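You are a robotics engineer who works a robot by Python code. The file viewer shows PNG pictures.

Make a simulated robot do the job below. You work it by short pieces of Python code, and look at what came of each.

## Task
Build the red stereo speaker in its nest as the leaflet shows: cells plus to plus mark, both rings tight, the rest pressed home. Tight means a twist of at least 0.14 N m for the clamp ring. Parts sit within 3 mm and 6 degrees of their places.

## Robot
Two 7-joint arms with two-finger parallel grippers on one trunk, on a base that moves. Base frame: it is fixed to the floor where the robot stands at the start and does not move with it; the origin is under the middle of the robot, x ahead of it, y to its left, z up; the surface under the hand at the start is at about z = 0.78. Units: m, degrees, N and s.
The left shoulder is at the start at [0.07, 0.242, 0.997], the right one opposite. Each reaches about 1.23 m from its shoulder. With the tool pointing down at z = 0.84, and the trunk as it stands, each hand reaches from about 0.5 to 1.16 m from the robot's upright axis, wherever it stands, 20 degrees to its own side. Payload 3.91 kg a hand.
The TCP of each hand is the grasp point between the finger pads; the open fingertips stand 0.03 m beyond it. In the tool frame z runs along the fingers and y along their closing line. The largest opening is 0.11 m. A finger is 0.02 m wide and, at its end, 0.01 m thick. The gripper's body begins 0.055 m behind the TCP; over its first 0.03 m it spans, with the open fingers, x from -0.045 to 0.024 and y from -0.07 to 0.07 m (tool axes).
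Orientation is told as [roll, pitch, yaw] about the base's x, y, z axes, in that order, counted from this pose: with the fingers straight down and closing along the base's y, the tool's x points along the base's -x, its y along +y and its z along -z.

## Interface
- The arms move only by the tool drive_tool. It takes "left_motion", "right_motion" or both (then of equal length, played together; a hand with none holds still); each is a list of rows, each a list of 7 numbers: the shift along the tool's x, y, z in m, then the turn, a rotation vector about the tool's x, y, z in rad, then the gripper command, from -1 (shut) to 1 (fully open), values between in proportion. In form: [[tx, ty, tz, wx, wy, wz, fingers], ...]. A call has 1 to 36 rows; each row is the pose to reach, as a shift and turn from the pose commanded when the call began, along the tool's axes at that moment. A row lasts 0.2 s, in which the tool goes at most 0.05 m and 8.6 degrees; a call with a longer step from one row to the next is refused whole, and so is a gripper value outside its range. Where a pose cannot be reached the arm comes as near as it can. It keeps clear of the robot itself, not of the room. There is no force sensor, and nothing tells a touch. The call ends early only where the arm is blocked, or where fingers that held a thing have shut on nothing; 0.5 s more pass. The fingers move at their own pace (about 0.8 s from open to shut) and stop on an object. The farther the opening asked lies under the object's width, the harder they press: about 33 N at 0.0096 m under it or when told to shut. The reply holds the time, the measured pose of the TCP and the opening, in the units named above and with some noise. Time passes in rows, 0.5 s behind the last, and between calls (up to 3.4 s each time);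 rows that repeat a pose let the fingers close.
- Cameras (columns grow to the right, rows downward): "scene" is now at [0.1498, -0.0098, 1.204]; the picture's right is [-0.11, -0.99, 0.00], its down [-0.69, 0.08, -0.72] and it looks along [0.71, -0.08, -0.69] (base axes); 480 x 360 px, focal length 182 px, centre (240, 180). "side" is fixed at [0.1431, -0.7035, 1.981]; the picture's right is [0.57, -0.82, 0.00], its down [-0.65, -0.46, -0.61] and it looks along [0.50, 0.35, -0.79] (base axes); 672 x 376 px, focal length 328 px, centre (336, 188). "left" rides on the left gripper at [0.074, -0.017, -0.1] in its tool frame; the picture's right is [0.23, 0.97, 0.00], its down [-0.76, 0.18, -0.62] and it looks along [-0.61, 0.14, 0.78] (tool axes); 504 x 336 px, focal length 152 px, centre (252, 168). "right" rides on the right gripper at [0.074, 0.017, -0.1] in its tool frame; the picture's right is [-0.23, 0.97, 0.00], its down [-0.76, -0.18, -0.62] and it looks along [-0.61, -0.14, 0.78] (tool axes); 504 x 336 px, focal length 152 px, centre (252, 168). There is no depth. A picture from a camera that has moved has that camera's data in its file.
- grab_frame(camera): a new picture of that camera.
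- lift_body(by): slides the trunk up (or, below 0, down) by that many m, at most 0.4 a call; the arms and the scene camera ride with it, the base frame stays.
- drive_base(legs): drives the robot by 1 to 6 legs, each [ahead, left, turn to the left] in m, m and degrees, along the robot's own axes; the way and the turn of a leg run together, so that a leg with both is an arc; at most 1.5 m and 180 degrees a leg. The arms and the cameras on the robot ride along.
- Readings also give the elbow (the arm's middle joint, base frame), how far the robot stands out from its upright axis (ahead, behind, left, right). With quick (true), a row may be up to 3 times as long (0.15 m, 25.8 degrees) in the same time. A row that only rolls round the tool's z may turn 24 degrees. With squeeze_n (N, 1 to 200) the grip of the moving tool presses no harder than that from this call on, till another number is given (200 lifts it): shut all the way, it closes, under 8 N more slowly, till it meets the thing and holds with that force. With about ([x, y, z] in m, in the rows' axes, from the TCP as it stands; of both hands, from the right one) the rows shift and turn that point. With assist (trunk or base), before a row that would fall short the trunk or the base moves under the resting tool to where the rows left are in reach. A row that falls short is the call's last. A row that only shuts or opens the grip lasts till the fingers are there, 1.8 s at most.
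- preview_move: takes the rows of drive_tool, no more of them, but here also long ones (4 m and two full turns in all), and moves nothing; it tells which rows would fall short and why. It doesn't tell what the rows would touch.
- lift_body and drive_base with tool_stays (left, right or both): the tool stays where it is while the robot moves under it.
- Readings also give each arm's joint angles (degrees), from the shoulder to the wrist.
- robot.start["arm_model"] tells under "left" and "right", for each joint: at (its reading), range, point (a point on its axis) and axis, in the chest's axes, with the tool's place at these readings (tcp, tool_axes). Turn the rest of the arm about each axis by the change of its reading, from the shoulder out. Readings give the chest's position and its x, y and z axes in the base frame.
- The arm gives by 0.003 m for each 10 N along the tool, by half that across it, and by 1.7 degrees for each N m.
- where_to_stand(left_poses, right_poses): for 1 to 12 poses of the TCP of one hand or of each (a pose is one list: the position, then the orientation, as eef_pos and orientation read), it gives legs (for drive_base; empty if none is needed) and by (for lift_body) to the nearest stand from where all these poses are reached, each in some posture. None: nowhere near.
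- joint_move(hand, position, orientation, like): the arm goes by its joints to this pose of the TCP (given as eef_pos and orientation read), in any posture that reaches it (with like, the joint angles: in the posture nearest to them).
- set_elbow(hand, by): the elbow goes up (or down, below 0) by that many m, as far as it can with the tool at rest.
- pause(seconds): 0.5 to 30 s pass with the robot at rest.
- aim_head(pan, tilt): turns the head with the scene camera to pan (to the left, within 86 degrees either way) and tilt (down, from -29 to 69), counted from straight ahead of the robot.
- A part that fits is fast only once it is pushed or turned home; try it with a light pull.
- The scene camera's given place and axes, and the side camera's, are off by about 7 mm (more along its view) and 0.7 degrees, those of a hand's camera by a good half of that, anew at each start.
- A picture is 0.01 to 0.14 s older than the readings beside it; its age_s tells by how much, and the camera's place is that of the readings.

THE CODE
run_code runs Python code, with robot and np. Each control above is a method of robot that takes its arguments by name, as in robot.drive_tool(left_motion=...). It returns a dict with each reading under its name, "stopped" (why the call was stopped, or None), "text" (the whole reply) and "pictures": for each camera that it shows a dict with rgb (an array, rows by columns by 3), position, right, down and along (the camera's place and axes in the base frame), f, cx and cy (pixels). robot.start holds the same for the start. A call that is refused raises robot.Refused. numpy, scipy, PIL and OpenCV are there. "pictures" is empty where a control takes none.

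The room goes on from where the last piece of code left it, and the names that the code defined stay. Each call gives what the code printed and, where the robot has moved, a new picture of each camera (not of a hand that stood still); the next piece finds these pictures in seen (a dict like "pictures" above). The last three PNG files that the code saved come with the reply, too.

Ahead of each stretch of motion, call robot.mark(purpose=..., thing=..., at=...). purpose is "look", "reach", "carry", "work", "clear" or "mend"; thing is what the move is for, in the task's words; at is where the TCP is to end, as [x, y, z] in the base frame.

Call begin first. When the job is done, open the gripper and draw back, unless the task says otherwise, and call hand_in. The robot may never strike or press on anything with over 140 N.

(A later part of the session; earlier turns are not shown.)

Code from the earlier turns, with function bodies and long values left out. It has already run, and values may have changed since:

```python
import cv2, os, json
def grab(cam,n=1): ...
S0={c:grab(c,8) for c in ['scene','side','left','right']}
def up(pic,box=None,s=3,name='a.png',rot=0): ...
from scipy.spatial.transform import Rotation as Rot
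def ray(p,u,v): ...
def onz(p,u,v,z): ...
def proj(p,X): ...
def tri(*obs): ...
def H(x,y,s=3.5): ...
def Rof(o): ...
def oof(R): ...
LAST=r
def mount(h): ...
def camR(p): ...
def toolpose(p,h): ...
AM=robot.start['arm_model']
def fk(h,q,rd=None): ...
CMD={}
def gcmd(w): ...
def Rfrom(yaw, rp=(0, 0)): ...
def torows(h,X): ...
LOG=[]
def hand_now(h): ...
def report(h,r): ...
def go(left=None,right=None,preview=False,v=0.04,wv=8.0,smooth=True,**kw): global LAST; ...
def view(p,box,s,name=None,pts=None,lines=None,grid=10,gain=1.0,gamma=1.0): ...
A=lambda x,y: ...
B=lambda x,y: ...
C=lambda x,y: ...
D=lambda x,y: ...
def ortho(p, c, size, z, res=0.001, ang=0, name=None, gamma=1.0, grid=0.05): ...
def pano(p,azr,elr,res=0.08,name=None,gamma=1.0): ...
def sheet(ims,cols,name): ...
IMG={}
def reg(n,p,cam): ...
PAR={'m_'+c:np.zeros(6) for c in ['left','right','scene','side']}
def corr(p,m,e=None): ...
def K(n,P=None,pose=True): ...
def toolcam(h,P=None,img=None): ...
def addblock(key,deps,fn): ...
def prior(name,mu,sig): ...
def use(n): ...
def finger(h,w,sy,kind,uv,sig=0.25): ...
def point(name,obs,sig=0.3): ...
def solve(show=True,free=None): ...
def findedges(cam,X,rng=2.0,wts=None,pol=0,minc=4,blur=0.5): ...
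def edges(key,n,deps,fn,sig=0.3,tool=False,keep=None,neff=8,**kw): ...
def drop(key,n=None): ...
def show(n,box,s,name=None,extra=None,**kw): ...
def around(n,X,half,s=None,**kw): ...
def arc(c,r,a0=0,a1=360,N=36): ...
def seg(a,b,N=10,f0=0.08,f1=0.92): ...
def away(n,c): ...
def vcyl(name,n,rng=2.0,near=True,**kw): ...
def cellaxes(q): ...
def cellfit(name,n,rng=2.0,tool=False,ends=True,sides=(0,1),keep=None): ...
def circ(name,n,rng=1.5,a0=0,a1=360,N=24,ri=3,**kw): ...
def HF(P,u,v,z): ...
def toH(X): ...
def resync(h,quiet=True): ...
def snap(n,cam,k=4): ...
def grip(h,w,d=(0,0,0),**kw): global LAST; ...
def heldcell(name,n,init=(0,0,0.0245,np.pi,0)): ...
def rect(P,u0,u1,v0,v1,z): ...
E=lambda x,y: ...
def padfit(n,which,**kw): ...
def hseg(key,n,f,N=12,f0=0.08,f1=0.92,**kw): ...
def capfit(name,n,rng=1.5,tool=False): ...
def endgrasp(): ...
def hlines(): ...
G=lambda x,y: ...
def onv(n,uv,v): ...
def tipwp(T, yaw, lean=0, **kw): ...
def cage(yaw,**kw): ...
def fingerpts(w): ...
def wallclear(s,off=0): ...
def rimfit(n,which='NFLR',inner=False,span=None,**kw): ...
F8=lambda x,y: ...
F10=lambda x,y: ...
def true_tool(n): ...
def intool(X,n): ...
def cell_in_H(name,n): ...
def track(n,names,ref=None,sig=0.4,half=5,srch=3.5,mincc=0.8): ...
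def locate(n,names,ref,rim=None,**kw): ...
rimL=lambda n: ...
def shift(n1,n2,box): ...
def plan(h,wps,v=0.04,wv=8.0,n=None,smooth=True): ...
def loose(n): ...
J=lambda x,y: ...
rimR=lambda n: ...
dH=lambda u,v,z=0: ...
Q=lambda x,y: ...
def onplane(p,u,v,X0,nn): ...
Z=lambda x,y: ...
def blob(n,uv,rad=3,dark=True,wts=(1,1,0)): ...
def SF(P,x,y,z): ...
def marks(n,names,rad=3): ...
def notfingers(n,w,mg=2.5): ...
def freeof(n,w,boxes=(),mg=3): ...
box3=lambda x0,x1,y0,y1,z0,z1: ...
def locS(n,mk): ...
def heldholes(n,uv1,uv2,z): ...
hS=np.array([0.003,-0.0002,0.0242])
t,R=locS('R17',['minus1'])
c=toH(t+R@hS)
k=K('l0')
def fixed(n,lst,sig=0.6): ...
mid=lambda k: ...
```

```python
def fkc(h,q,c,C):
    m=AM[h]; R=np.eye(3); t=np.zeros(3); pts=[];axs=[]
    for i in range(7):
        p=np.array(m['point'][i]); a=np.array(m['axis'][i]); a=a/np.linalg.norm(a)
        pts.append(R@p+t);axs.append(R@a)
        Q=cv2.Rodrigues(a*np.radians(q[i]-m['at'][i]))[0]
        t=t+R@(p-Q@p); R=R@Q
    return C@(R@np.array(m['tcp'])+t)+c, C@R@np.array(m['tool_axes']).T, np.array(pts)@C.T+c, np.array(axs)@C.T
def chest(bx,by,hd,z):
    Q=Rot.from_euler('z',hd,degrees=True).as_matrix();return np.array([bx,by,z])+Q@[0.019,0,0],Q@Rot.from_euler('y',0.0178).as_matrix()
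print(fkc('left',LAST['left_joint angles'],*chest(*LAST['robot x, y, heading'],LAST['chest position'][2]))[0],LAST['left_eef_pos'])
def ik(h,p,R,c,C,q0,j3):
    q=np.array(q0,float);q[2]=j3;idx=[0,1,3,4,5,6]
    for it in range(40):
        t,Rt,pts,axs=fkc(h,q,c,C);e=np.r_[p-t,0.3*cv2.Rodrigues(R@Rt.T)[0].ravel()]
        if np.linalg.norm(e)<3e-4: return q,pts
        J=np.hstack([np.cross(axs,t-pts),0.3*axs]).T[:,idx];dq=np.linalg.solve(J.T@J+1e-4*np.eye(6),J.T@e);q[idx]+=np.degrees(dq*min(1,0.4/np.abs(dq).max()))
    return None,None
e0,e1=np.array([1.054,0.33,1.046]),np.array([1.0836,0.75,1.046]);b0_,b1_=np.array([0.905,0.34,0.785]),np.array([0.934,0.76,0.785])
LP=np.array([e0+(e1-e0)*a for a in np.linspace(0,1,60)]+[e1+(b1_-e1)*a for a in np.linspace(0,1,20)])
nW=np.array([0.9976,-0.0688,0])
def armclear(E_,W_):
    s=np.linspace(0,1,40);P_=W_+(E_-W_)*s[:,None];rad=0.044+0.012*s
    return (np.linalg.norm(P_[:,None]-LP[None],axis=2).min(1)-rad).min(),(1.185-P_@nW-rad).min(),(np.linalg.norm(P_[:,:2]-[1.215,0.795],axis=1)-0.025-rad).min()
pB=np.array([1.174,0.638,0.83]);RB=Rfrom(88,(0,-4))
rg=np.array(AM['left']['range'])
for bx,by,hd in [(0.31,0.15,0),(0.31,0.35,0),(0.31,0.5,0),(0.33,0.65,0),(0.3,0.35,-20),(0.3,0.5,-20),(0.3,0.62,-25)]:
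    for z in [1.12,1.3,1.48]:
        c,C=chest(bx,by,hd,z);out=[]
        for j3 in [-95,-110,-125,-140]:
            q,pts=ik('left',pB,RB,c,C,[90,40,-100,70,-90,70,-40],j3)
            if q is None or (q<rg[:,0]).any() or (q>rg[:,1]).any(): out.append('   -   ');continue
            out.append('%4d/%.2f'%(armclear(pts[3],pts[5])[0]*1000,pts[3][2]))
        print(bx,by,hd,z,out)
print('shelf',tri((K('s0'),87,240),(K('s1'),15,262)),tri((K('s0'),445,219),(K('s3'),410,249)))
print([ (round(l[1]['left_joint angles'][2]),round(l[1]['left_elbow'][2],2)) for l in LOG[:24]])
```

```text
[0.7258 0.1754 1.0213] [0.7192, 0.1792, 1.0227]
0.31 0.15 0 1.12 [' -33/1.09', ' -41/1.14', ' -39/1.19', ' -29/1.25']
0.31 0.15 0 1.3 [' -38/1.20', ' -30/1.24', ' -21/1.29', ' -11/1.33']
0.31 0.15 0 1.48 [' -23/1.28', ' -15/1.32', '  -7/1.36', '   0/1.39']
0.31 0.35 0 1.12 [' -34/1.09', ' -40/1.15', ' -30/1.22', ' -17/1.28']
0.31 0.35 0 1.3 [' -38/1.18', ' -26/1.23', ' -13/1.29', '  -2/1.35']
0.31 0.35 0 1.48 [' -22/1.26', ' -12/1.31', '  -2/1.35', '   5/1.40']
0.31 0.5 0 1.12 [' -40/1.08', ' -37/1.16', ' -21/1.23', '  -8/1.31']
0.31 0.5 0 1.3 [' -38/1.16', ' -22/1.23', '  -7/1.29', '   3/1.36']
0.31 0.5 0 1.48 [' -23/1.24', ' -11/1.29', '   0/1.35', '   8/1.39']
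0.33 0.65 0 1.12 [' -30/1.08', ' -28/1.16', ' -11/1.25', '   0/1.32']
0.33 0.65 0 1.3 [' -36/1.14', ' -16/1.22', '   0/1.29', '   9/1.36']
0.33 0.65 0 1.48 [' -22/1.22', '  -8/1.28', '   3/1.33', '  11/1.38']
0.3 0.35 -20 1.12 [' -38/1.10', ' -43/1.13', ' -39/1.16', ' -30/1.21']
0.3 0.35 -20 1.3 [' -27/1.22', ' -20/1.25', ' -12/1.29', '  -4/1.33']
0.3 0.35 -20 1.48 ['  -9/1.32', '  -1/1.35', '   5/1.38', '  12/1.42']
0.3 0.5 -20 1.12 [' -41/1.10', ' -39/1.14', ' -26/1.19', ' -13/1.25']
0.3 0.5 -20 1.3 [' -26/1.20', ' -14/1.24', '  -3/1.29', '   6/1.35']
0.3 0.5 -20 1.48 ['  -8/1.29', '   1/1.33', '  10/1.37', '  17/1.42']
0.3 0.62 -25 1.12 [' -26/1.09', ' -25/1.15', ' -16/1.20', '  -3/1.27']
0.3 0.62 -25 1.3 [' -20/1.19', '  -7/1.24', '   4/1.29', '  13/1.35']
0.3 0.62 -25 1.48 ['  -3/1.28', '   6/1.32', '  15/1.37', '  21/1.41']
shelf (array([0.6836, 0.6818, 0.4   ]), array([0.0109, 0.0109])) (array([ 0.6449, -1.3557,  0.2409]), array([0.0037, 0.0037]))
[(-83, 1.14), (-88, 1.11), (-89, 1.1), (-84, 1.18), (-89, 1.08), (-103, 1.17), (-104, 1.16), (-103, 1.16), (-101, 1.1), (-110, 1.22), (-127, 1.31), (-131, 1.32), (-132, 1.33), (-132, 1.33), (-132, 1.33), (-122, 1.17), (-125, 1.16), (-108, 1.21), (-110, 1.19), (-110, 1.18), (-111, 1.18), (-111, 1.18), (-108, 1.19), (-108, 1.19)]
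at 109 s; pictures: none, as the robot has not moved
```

```python
RB=Rfrom(88,(0,-3))
for by,hd in [(0.3,-40),(0.45,-40),(0.6,-40),(0.75,-40),(0.3,-60),(0.45,-60),(0.6,-60),(0.75,-60),(0.9,-60)]:
    bx=(0.28+0.0688*by)/0.9976
    for z in [1.3,1.46]:
        c,C=chest(bx,by,hd,z);out=[]
        for j3 in [-90,-105,-120,-135]:
            q,pts=ik('left',pB,RB,c,C,[90,80,-100,70,-90,70,-40],j3)
            if q is None or (q<rg[:,0]).any() or (q>rg[:,1]).any(): out.append('   -   ');continue
            out.append('%4d/%.2f'%(armclear(pts[3],pts[5])[0]*1000,pts[3][2])); ql=q;El=pts[3]
        print(round(bx,2),by,hd,z,out,np.round(ql),np.round(El,2))
k=K('sd')
for nm,q in [('rack foot near',(68,228)),('cart wheel',(10,247)),('rack far post',(168,135)),('table leg',(217,210))]: print(nm,onz(k,*q,0))
print('rack shelf corner',tri((K('l0'),504-560/6,260-688/6),(K('L4'),418/3.5,618/3.5)))
view(IMG['sd18'],(0,130,330,376),5,'a.png',grid=20)
```

```text
0.3 0.3 -40 1.3 ['  -6/1.32', ' -10/1.31', ' -15/1.28', ' -23/1.25'] [ 108.  103. -135.   99. -101.   61.  -51.] [0.8  0.89 1.25]
0.3 0.3 -40 1.46 ['  10/1.40', '  11/1.41', '  12/1.42', '  14/1.42'] [  81.   85. -135.   87.  -90.   34.  -49.] [0.92 0.8  1.42]
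0.31 0.45 -40 1.3 ['  -6/1.28', '  -6/1.28', '  -6/1.28', '  -5/1.28'] [ 103.   89. -135.  104. -102.   57.  -33.] [0.9  0.98 1.28]
0.31 0.45 -40 1.46 ['  10/1.36', '  14/1.38', '  17/1.40', '  20/1.41'] [  83.   76. -135.   92. -100.   37.  -29.] [0.98 0.88 1.41]
0.32 0.6 -40 1.3 ['  -4/1.23', '   1/1.25', '   6/1.28', '  12/1.31'] [ 101.   74. -135.  105. -101.   55.  -18.] [1.   1.02 1.31]
0.32 0.6 -40 1.46 ['  12/1.32', '  18/1.35', '  23/1.37', '  28/1.41'] [  84.   64. -135.   93. -102.   39.  -15.] [1.04 0.93 1.41]
0.33 0.75 -40 1.3 ['   4/1.19', '  11/1.23', '  19/1.28', '  26/1.32'] [ 100.   58. -135.  101.  -96.   52.   -8.] [1.07 1.02 1.32]
0.33 0.75 -40 1.46 ['  13/1.28', '  22/1.32', '  28/1.36', '  32/1.40'] [  85.   50. -135.   89.  -98.   41.   -6.] [1.08 0.95 1.4 ]
0.3 0.3 -60 1.3 ['  26/1.48', '  17/1.45', '  -9/1.33', '   -   '] [  82.  124. -120.   99.  -93.   50.  -57.] [0.81 0.83 1.33]
0.3 0.3 -60 1.46 ['  31/1.50', '  30/1.49', '  28/1.49', '  24/1.47'] [  66.  103. -135.   87.  -72.   20.  -61.] [0.97 0.7  1.47]
0.31 0.45 -60 1.3 ['  21/1.43', '  12/1.39', '  -5/1.30', '   -   '] [  85.  117. -120.  107. -102.   54.  -38.] [0.88 0.94 1.3 ]
0.31 0.45 -60 1.46 ['  30/1.48', '  29/1.47', '  28/1.46', '  25/1.45'] [  76.   99. -135.   95.  -99.   29.  -31.] [0.99 0.83 1.45]
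0.32 0.6 -60 1.3 ['  19/1.36', '  13/1.33', '   5/1.29', ' -11/1.22'] [ 110.  111. -135.  110. -110.   66.  -25.] [0.94 1.04 1.22]
0.32 0.6 -60 1.46 ['  30/1.43', '  30/1.43', '  30/1.43', '  30/1.43'] [  80.   90. -135.   98. -106.   35.  -14.] [1.05 0.9  1.43]
0.33 0.75 -60 1.3 ['  21/1.28', '  20/1.28', '  20/1.28', '  20/1.28'] [ 103.   91. -135.  109. -105.   59.   -9.] [1.06 1.05 1.28]
0.33 0.75 -60 1.46 ['  31/1.37', '  32/1.38', '  34/1.40', '  36/1.41'] [  83.   77. -135.   97. -106.   38.   -3.] [1.1  0.94 1.41]
0.34 0.9 -60 1.3 ['  25/1.23', '  28/1.25', '  31/1.28', '  34/1.31'] [ 101.   73. -135.  102.  -99.   55.   -0.] [1.13 1.05 1.31]
0.34 0.9 -60 1.46 ['  31/1.32', '  34/1.34', '  36/1.37', '  38/1.41'] [  84.   63. -135.   90.  -99.   40.    2.] [1.13 0.96 1.41]
rack foot near [0.0224 1.5307 0.    ]
cart wheel [-0.2823  1.707  -0.    ]
rack far post [1.0302 1.7405 0.    ]
table leg [0.7299 0.7846 0.    ]
rack shelf corner (array([0.7786, 0.7658, 0.8616]), array([0.0084, 0.0084]))
at 109 s; pictures: a.png
```

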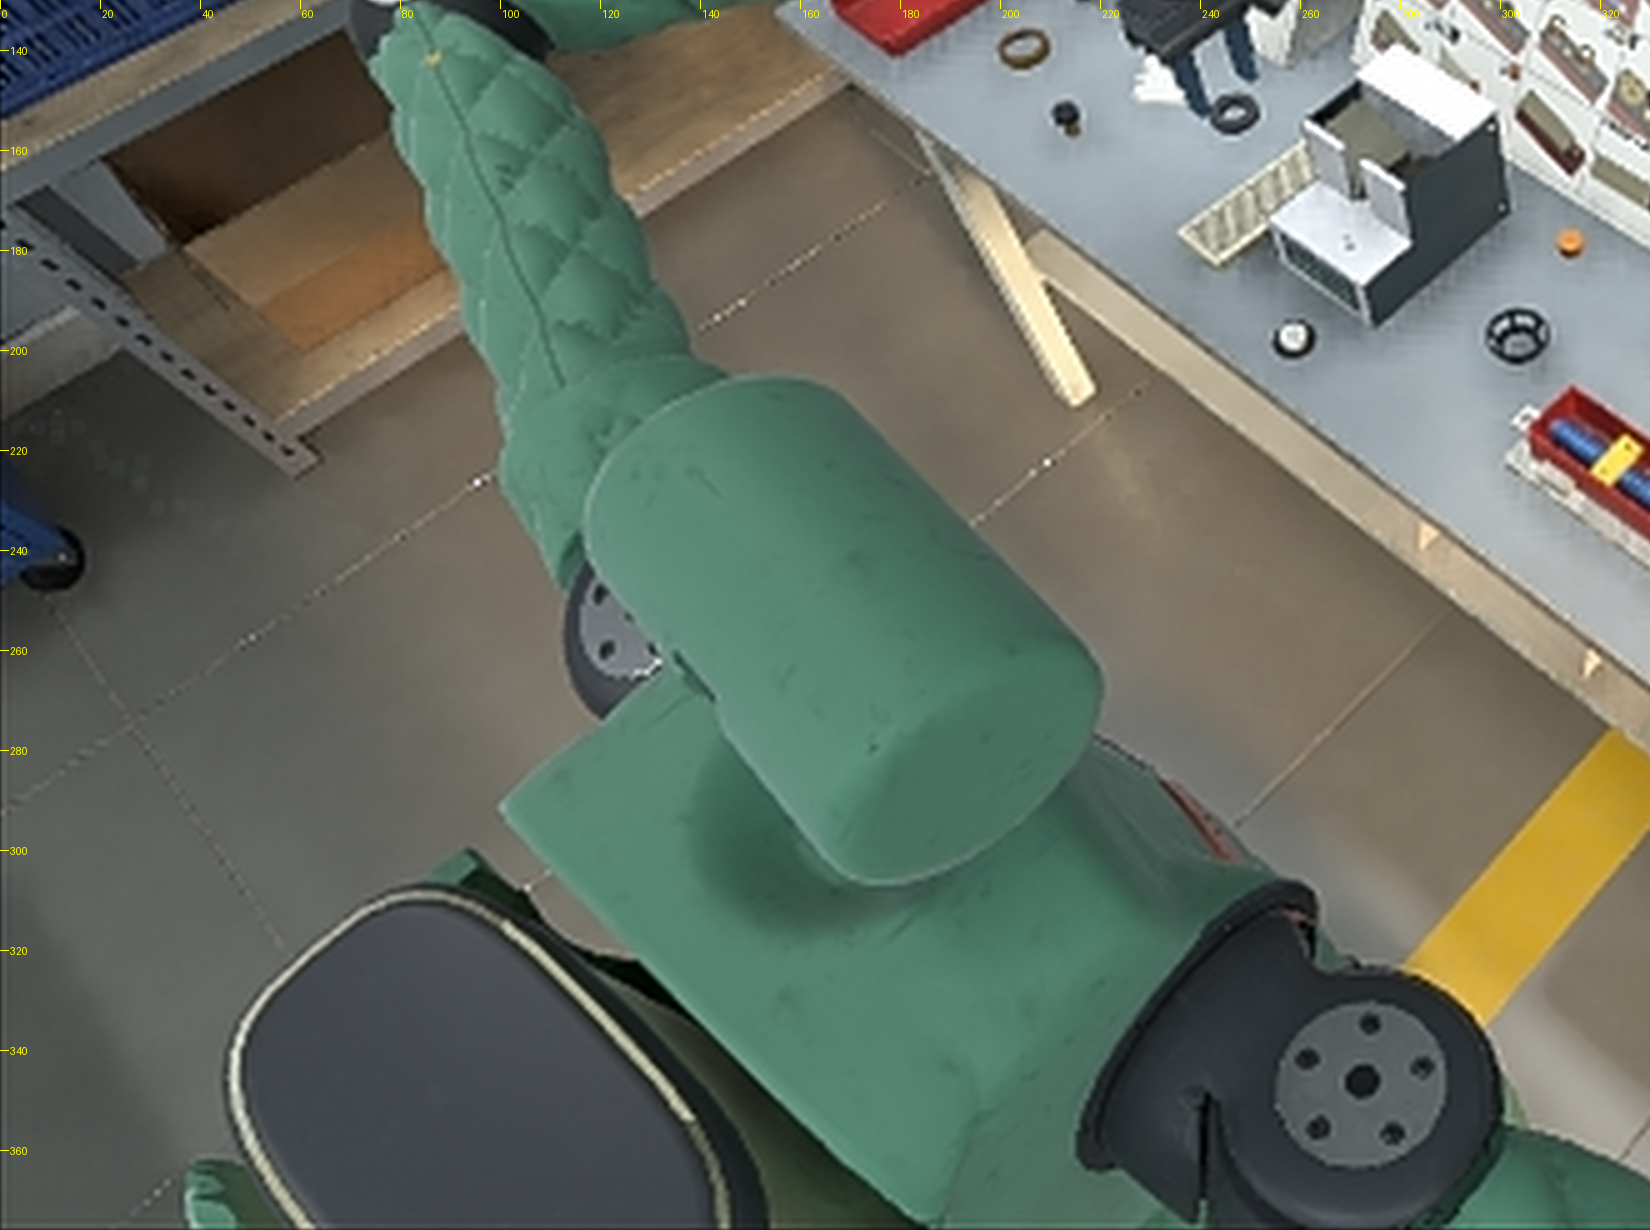

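```python
def leg_to(x,y,hd):
    bx,by,h0=LAST['robot x, y, heading'];th=np.radians(hd-h0);a=-np.radians(h0)-th/2
    k=1 if abs(th)<1e-3 else (th/2)/np.sin(th/2);D=np.array([x-bx,y-by])
    b=k*np.array([[np.cos(a),-np.sin(a)],[np.sin(a),np.cos(a)]])@D;return [float(b[0]),float(b[1]),float(hd-h0)]
robot.mark(purpose='reach',thing='green board behind the left leaflet',at=[1.174,0.638,0.84])
LAST=robot.lift_body(by=0.34);print(LAST['stopped'],LAST['chest position'])
leg=leg_to(0.35,0.78,-50);print(leg)
LAST=robot.drive_base(legs=[leg]);print(LAST['text'])
resync('left');resync('right')
```

```text
None [0.1083, -0.2464, 1.4608]
[-0.21765460869739964, 1.0695499985096877, -49.8]
time_s: 121.0
left_eef_pos: [1.0756, 0.5859, 1.3625]
left_orientation: [0.0, -0.2, 36.4]
left_width: 0.0407
left_joint angles: [115.7, 74.5, -108.0, 120.8, -81.1, 92.3, -48.3]
left_elbow: [1.0802, 1.0957, 1.5274]
right_eef_pos: [0.3207, 0.03, 1.2776]
right_orientation: [0.1, 0.1, -143.6]
right_width: 0.0782
right_joint angles: [73.0, 87.5, -71.1, 124.5, -89.6, 91.6, -49.4]
right_elbow: [-0.1641, 0.1856, 1.4549]
trunk travel left (down, up): [-0.906, 0.034]
robot x, y, heading: [0.3543, 0.79, -49.9]
stands out: [0.679, 0.27, 0.841, 0.867]
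chest position: [0.3562, 0.7811, 1.4614]
chest axes: [[0.644, -0.765, -0.0061], [0.765, 0.644, 0.001], [0.0031, -0.0053, 1.0]]
head pan, tilt: [-6.5, 43.4]
cut short: leg 1
at 121 s; pictures: scene, right, left, side
```

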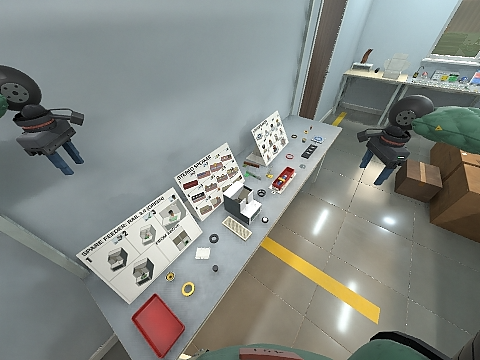

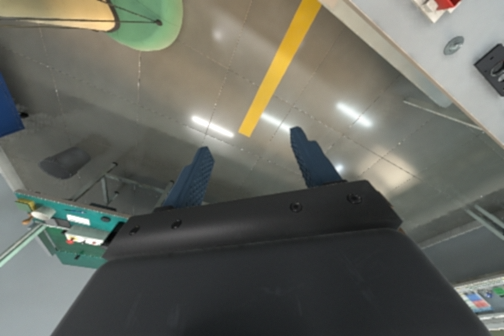

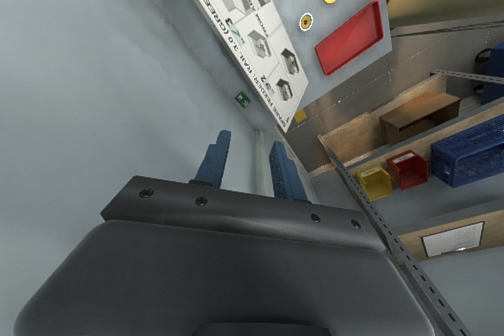

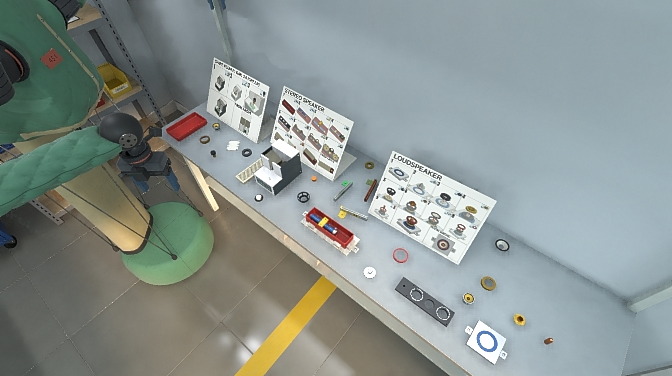

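```python
snap('L23','left',4)
print(onz(K('L23'),242.5,99,0.785))
W=[dict(p=[1.15,0.638,1.08],yaw=88,rp=(0,-3))]
go(left=W,preview=True)
r=go(left=W)
def armnow():
    t,R=hand_now('left');Wc=t-0.19*R[:,2];print('clear (leaflet, wall, post) mm',np.round(np.array(armclear(np.array(LAST['left_elbow']),Wc))*1000))
armnow()
snap('L24','left',8)
sheet([around('L23',[1.175,0.638,0.79],25,16,gamma=0.8),around('L24',[1.175,0.638,0.79],25,16,gamma=0.8)],2,'a.png')
view(IMG['L24'],(0,0,504,336),3,'b.png',grid=20)
```

```text
[1.1717 0.6373 0.785 ]
10 rows: every row is in reach
left tcp [1.1518 0.6385 1.0791] err mm [ 1.8  0.5 -0.9] read err [ 0.8  0.3 -2.3] rot err [ 0.17 -0.02 -0.19] yaw 88.0 w 0.0407 
   q [96.9, 76.6, -119.6, 113.2, -101.5, 68.0, -3.1] elbow [1.0803, 1.1034, 1.4605] t 123.7
clear (leaflet, wall, post) mm [188.  46.  20.]
at 124 s; pictures: scene, left, side, a.png, b.png
```

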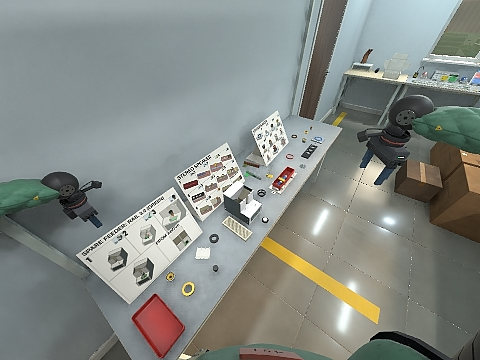

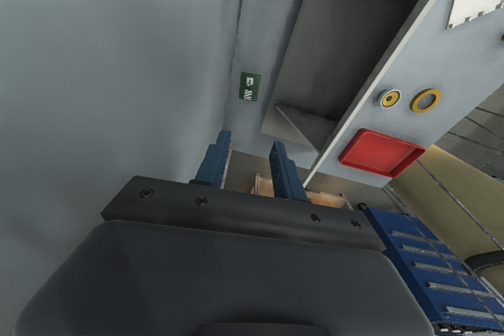

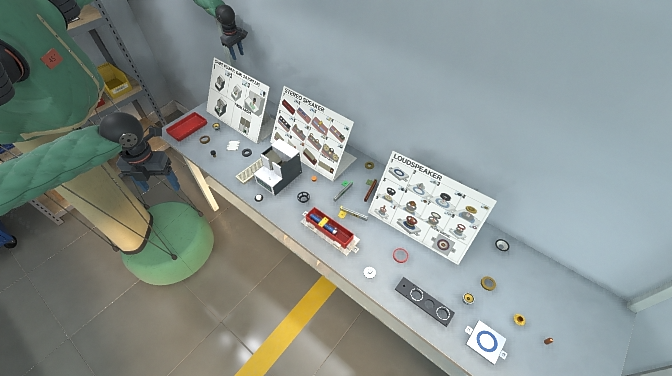

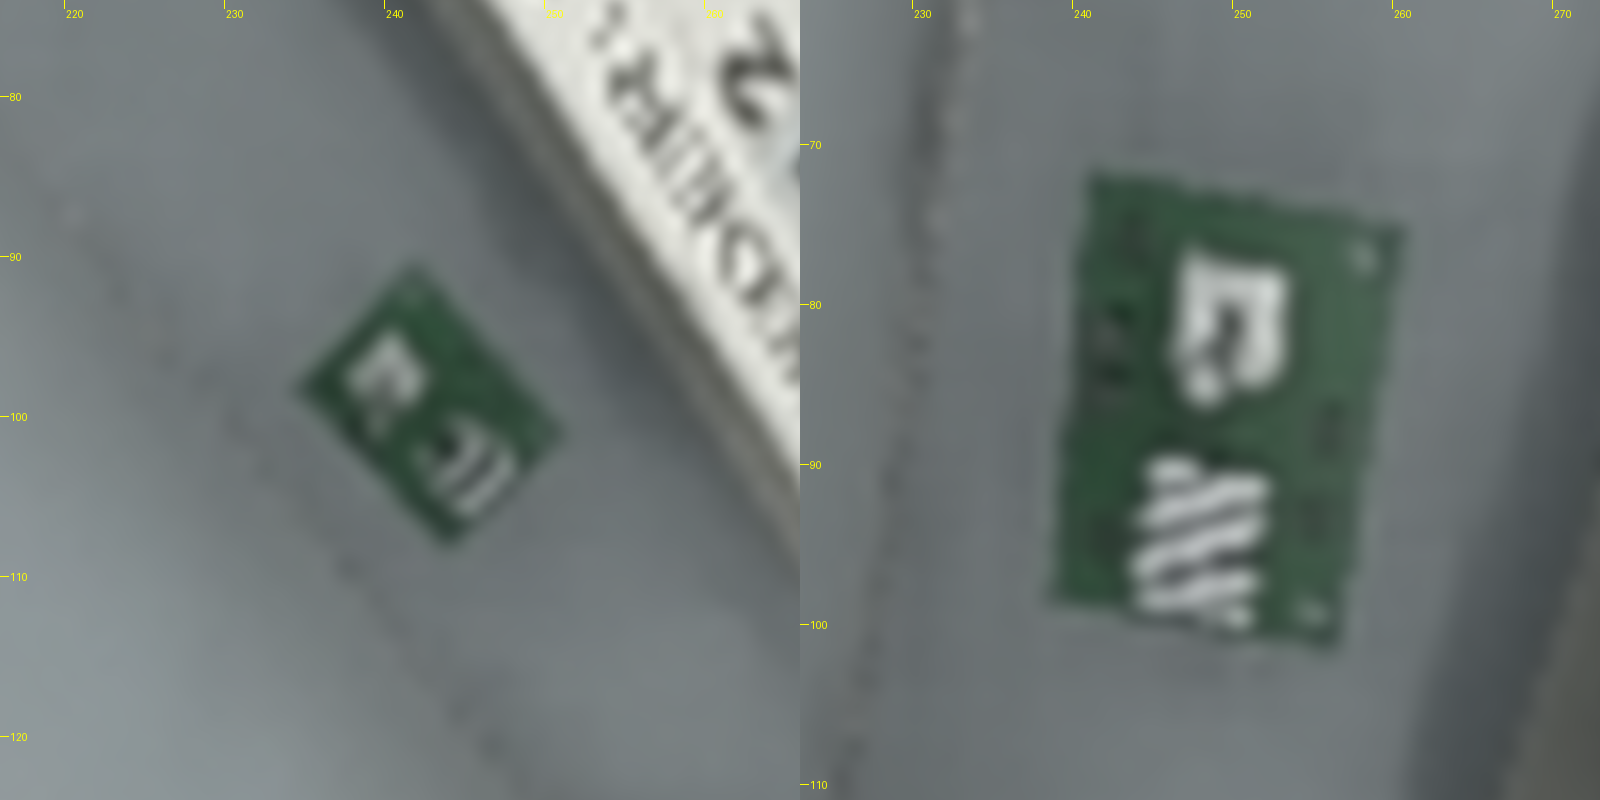

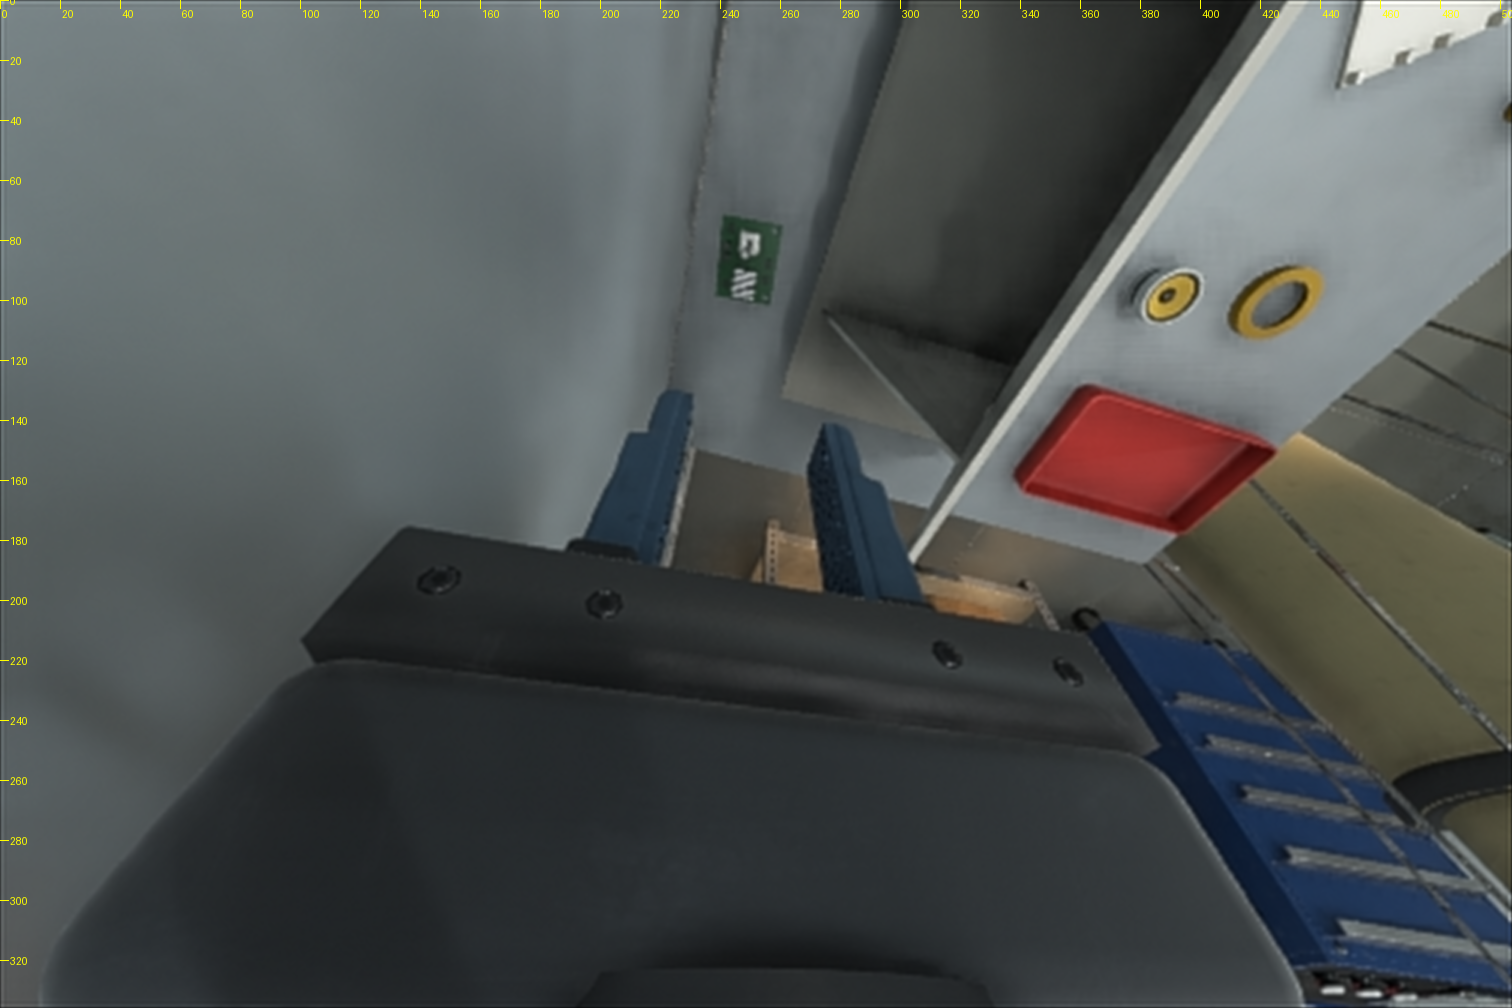

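```python
k=K('L24');N_=lambda x,y:(223+(x-800)/16,61+y/16)
bc=np.array([onz(k,*N_(*q),0.783) for q in [(1088,168),(1408,225),(1336,652),(1046,598)]]);print(bc,bc.mean(0))
for q in [(231,152),(223,188)]: X=onz(k,*q,0);print('baseboard foot',X,X@nW)
for q in [(240.5,5),(224,125)]: X=onz(k,*q,0.781);print('table edge',X,X@nW)
for q in [(417,0),(303,185)]: X=onz(k,*q,1.045);print('leaflet top back',X,X@nW)
print('conduit',onplane(K('L23'),264,170,nW*1.18,nW),onplane(K('sd'),229,30,nW*1.18,nW))
W=[dict(p=[1.160,0.642,1.0],yaw=90),dict(p=[1.166,0.648,0.895],yaw=91.5,w=0.036)]
go(left=W,preview=True)
```

```text
[[1.1977 0.6127 0.783 ]
 [1.1521 0.6104 0.783 ]
 [1.1499 0.6684 0.783 ]
 [1.1955 0.67   0.783 ]] [1.1738 0.6404 0.783 ]
baseboard foot [1.2666 1.3573 0.    ] 1.1702283827085138
baseboard foot [1.3026 1.8564 0.    ] 1.1717977197726681
table edge [1.2143 0.5107 0.781 ] 1.1762689638605603
table edge [1.2255 0.748  0.781 ] 1.1710550348991258
leaflet top back [1.0755 0.5226 1.045 ] 1.0369370393407027
leaflet top back [1.0793 0.6826 1.045 ] 1.0297162676065261
conduit [1.242  0.8584 0.9951] [1.2361 0.7734 1.1195]
7 rows: every row is in reach
at 124 s; pictures: scene, side
```

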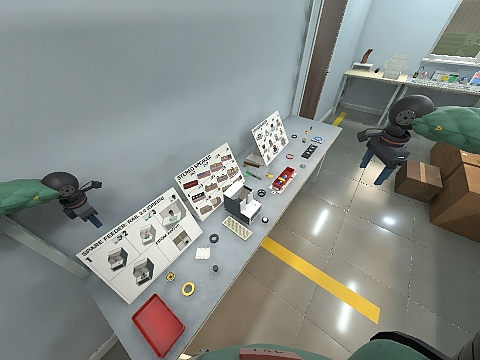

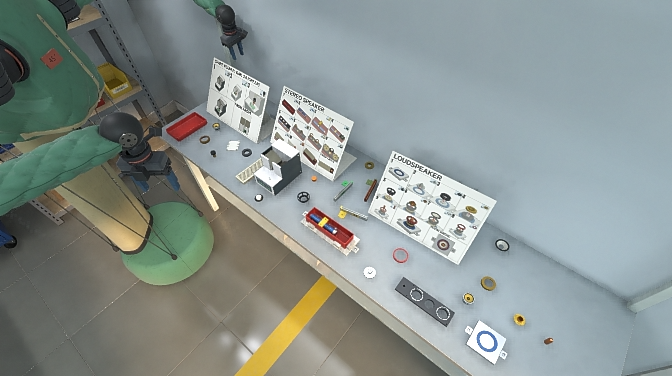

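```python
import inspect
snap('Lb0','left')
view(K('Lb0'),np.array([0,0,504,336]),3,'a.png')
```

```text
at 124 s; pictures: a.png
```

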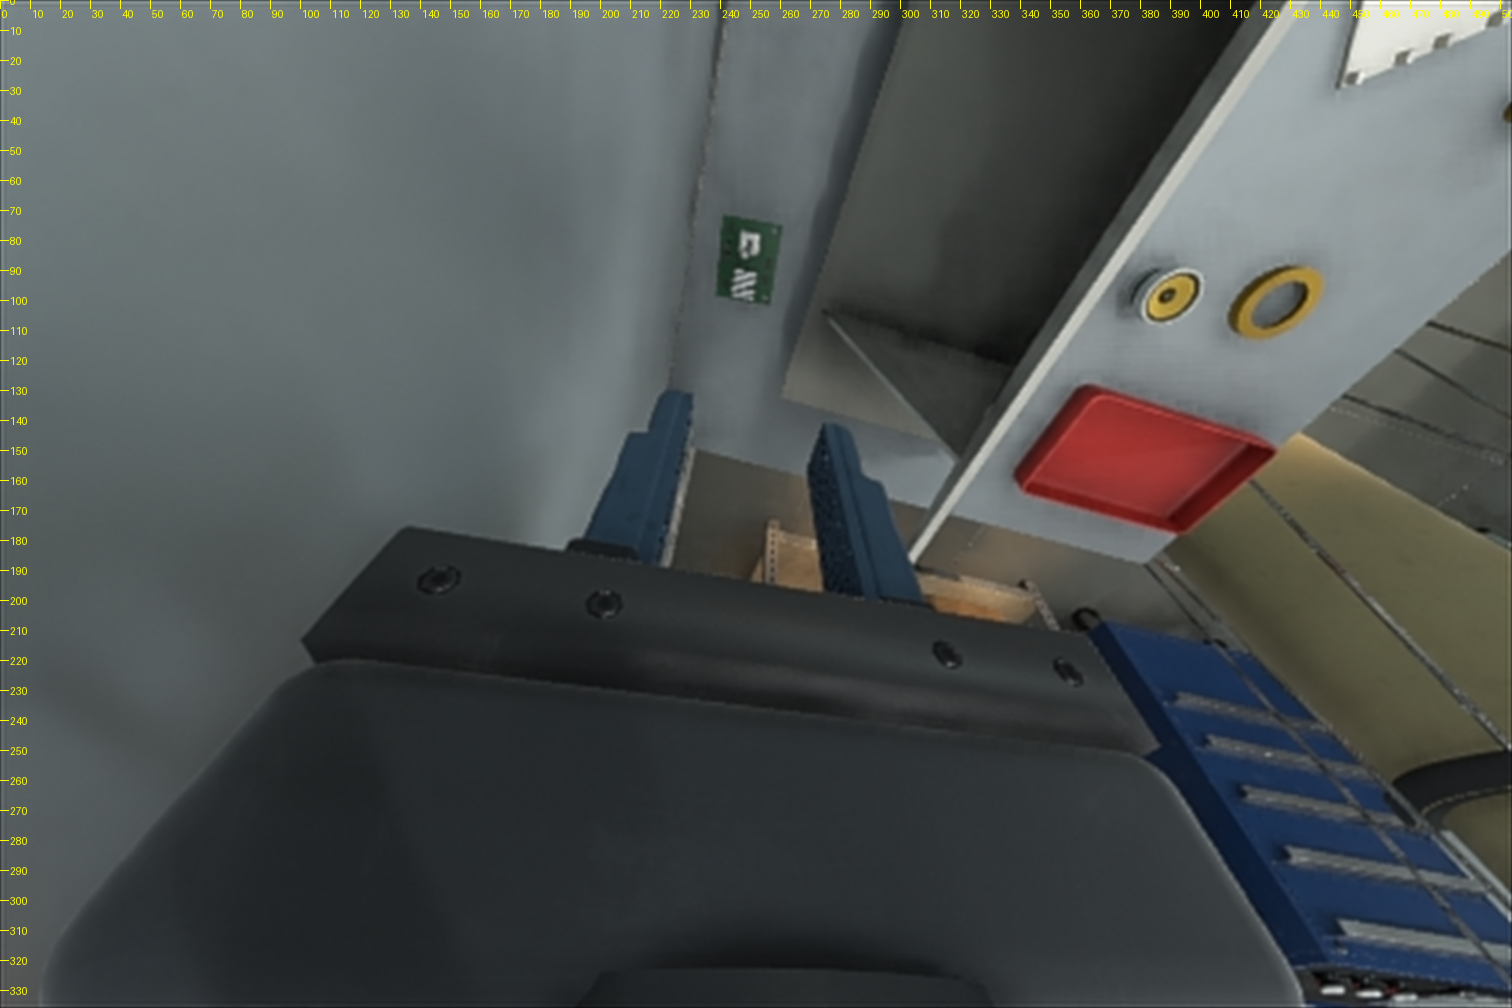

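```python
robot.mark(purpose='reach',thing='board',at=[1.172,0.654,0.815])
go(left=W); armnow(); print(LAST['left_elbow'])
snap('Lb1','left')
view(K('Lb1'),np.array([0,0,504,336]),3,'a.png')
```

```text
left tcp [1.1676 0.6494 0.8955] err mm [1.6 1.4 0.5] read err [ 2.3  0.1 -0.5] rot err [ 0.21 -0.05  0.25] yaw 91.5 w 0.0379 
   q [81.5, 68.2, -122.5, 100.6, -107.1, 51.0, 2.2] elbow [1.099, 1.0353, 1.4075] t 125.7
clear (leaflet, wall, post) mm [46. 31.  6.]
[1.099, 1.0353, 1.4075]
at 126 s; pictures: scene, left, side, a.png
```

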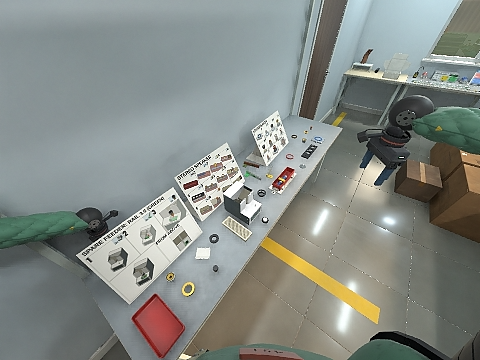

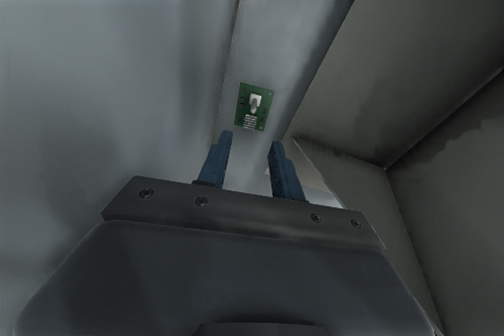

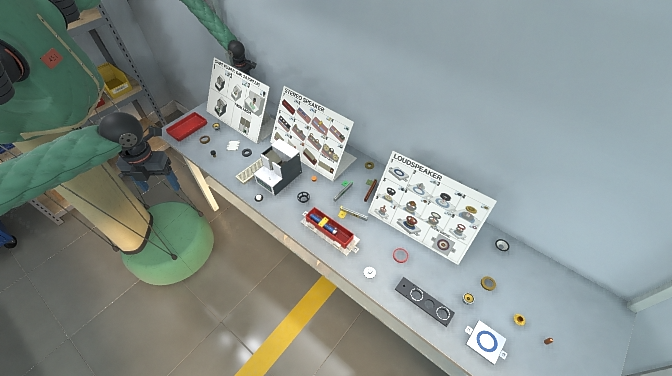

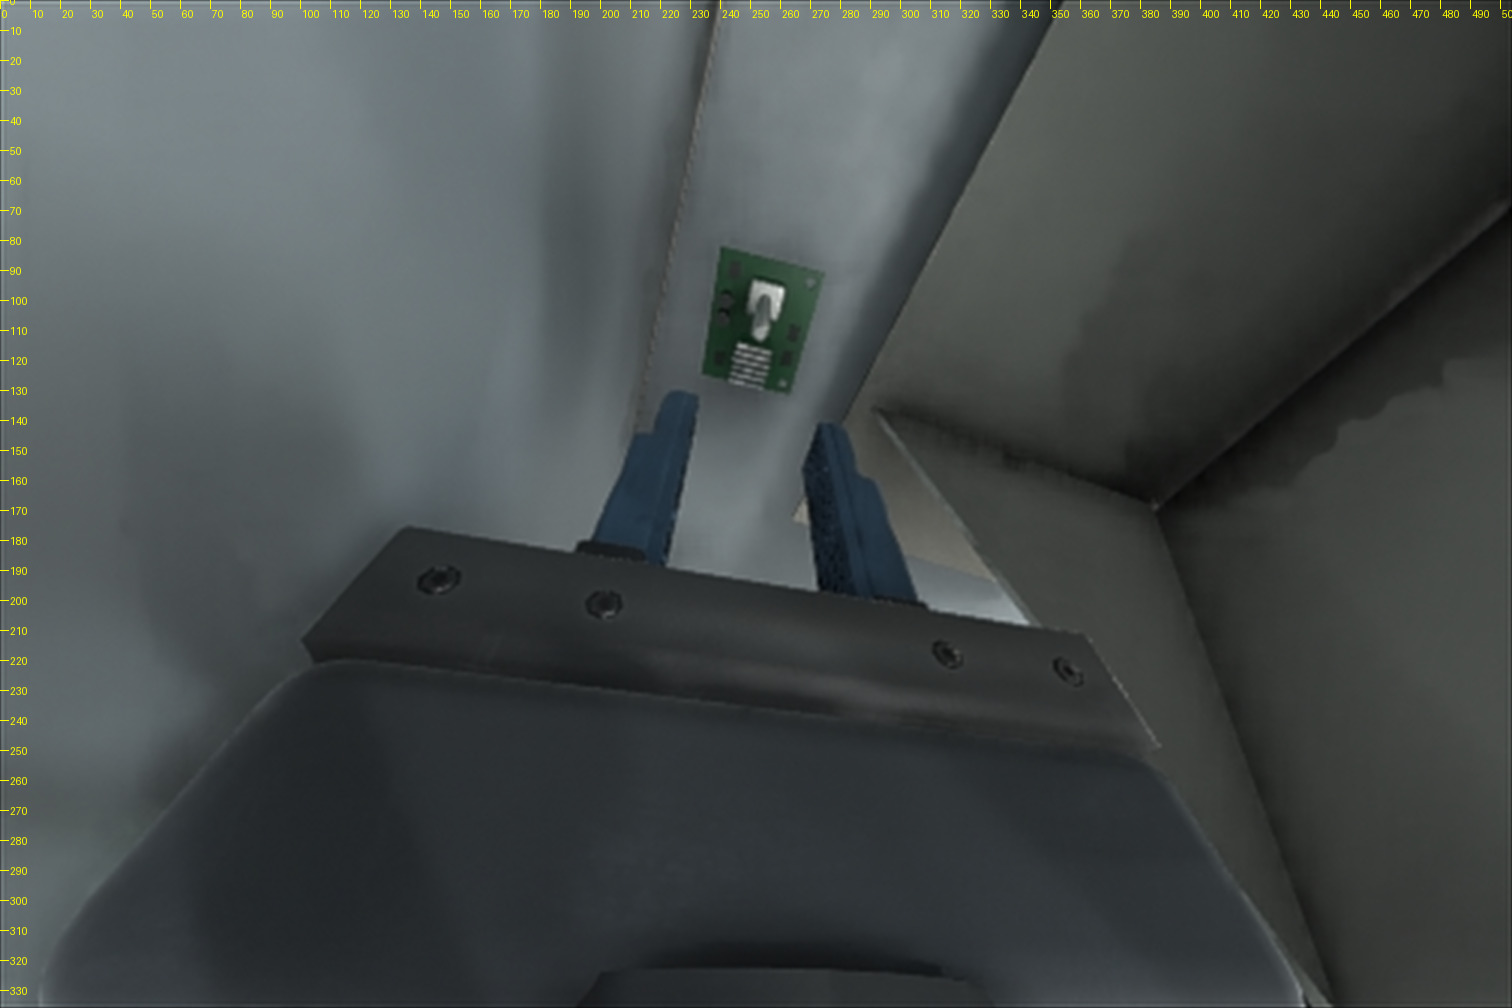

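```python
snap('Lb1','left',8); snap('Sb1','scene',4); snap('Db1','side',4)
view(K('Lb1'),np.array([220,75,290,140]),16,'a.png',grid=5,gamma=0.75)
sheet([view(K('Sb1'),np.array([0,170,130,290]),7,gamma=0.8),view(K('Db1'),np.array([160,0,290,120]),7)],2,'b.png')
```

```text
at 126 s; pictures: a.png, b.png
```

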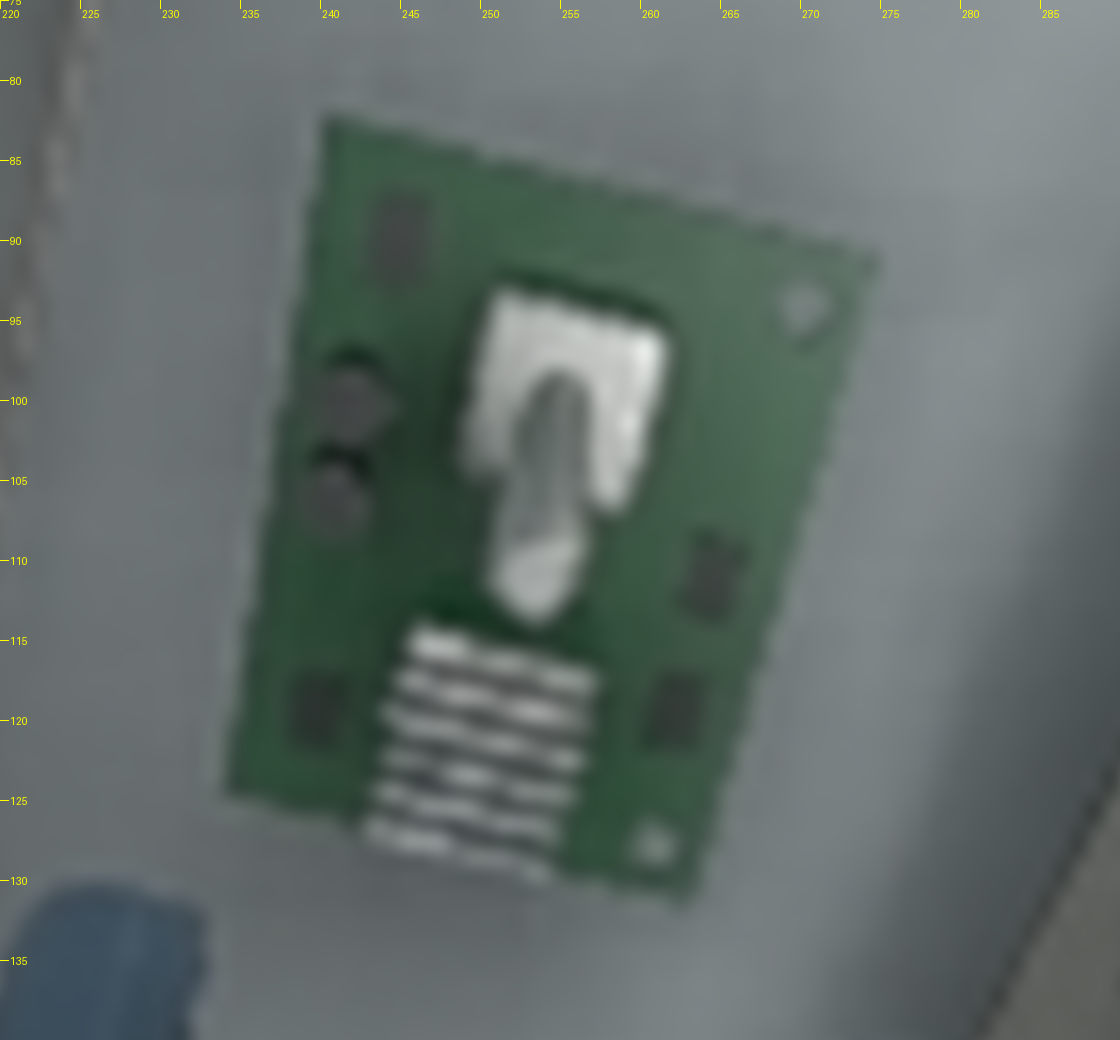

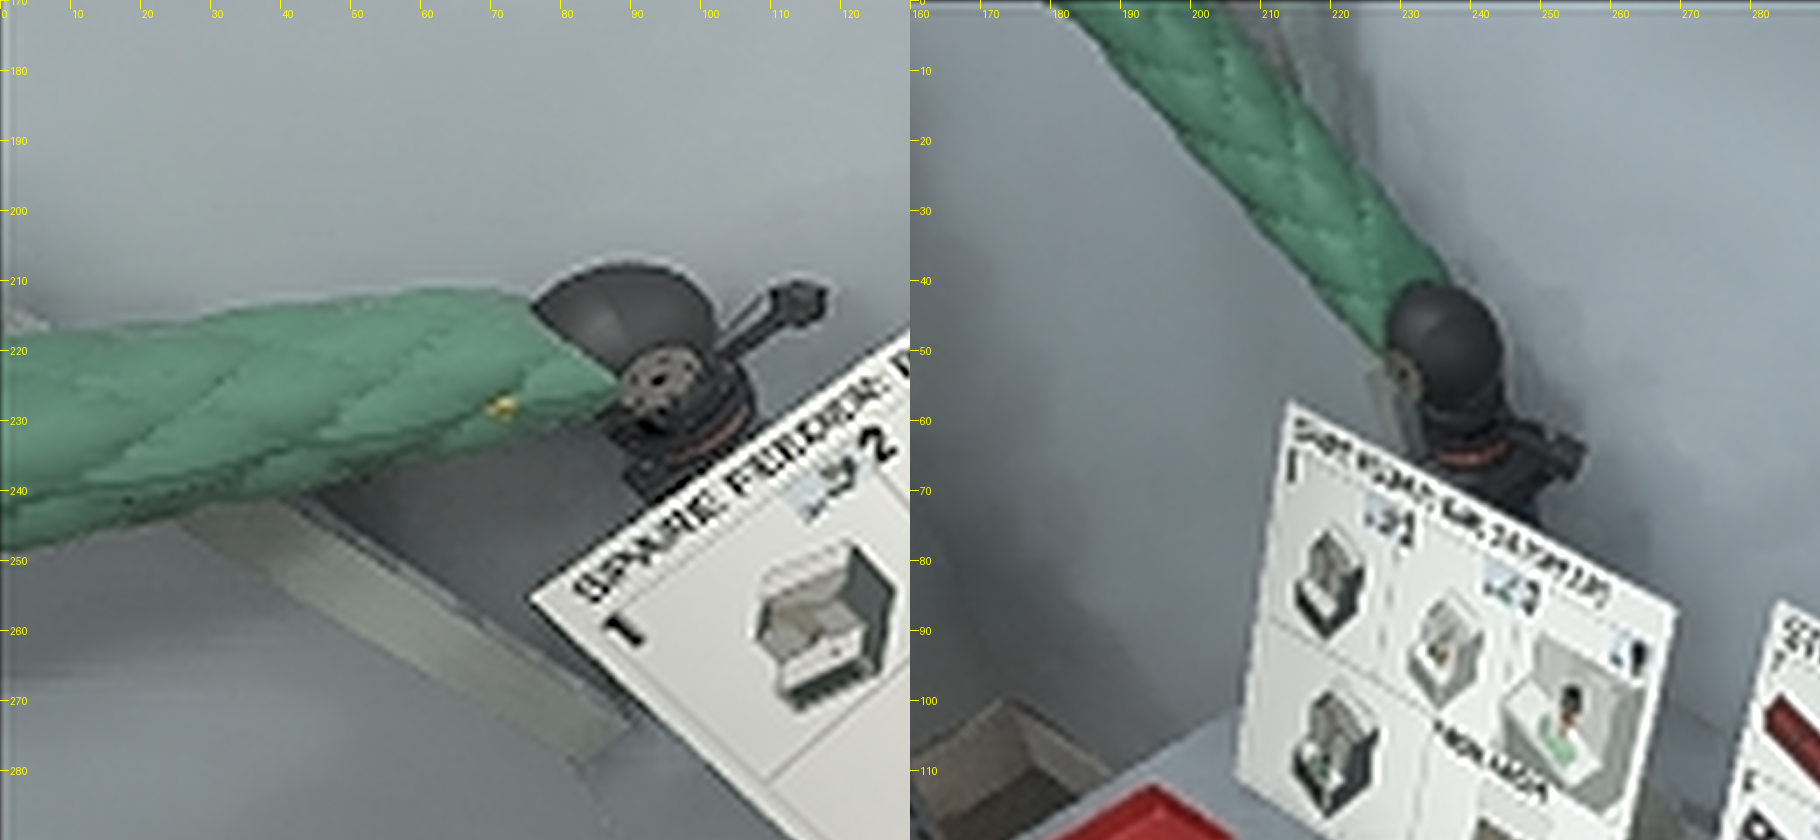

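```python
view(K('Lb0'),np.array([232,66,268,106]),26,'a.png',grid=2,gamma=0.8)
k=K('Lb1');f=lambda x,y:(220+x/16,75+y/16)
for nm,L,zs in [('corn',[(326,113),(880,256),(691,908),(224,793)],[0.783]),('holes',[(805,311),(654,843)],[0.7825]),('pot',[(498,288),(668,332),(622,516),(458,474)],[0.788,0.793]),('sink',[(412,622),(600,668),(550,884),(364,838)],[0.79,0.795,0.80]),('shaft',[(538,572)],[0.82,0.83,0.84])]:
    for z in zs: print(nm,z,np.round([onz(k,*f(*q),z)[:2]*1000 for q in L],1).tolist())
print(k['position'],K('Lb0')['position'])
print([ (n,IMG[n]['cam']) for n in list(IMG)[-25:]])
```

```text
corn 0.783 [[1198.0, 613.5], [1152.6, 611.3], [1149.9, 669.3], [1195.1, 670.8]]
holes 0.7825 [[1156.9, 616.9], [1155.2, 664.3]]
pot 0.788 [[1181.6, 620.9], [1167.6, 620.3], [1167.0, 635.1], [1181.2, 635.6]]
pot 0.793 [[1181.6, 619.8], [1167.9, 619.2], [1167.3, 633.6], [1181.2, 634.1]]
sink 0.79 [[1181.9, 648.0], [1165.3, 647.2], [1164.0, 667.7], [1181.5, 668.2]]
sink 0.795 [[1181.9, 646.2], [1165.7, 645.5], [1164.4, 665.4], [1181.5, 666.0]]
sink 0.8 [[1181.9, 644.4], [1166.0, 643.7], [1164.9, 663.2], [1181.5, 663.7]]
shaft 0.82 [[1173.9, 631.3]]
shaft 0.83 [[1174.3, 628.1]]
shaft 0.84 [[1174.7, 624.9]]
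[1.1812 0.5739 0.9999] [1.1603 0.562  1.1833]
[('R3', 'right'), ('L22', 'left'), ('R4', 'right'), ('R5', 'right'), ('R6', 'right'), ('R7', 'right'), ('R8', 'right'), ('R9', 'right'), ('R10', 'right'), ('R11', 'right'), ('R12', 'right'), ('R13', 'right'), ('R14', 'right'), ('R15', 'right'), ('R16', 'right'), ('R17', 'right'), ('R18', 'right'), ('s18', 'scene'), ('sd18', 'side'), ('L23', 'left'), ('L24', 'left'), ('Lb0', 'left'), ('Lb1', 'left'), ('Sb1', 'scene'), ('Db1', 'side')]
at 126 s; pictures: a.png
```

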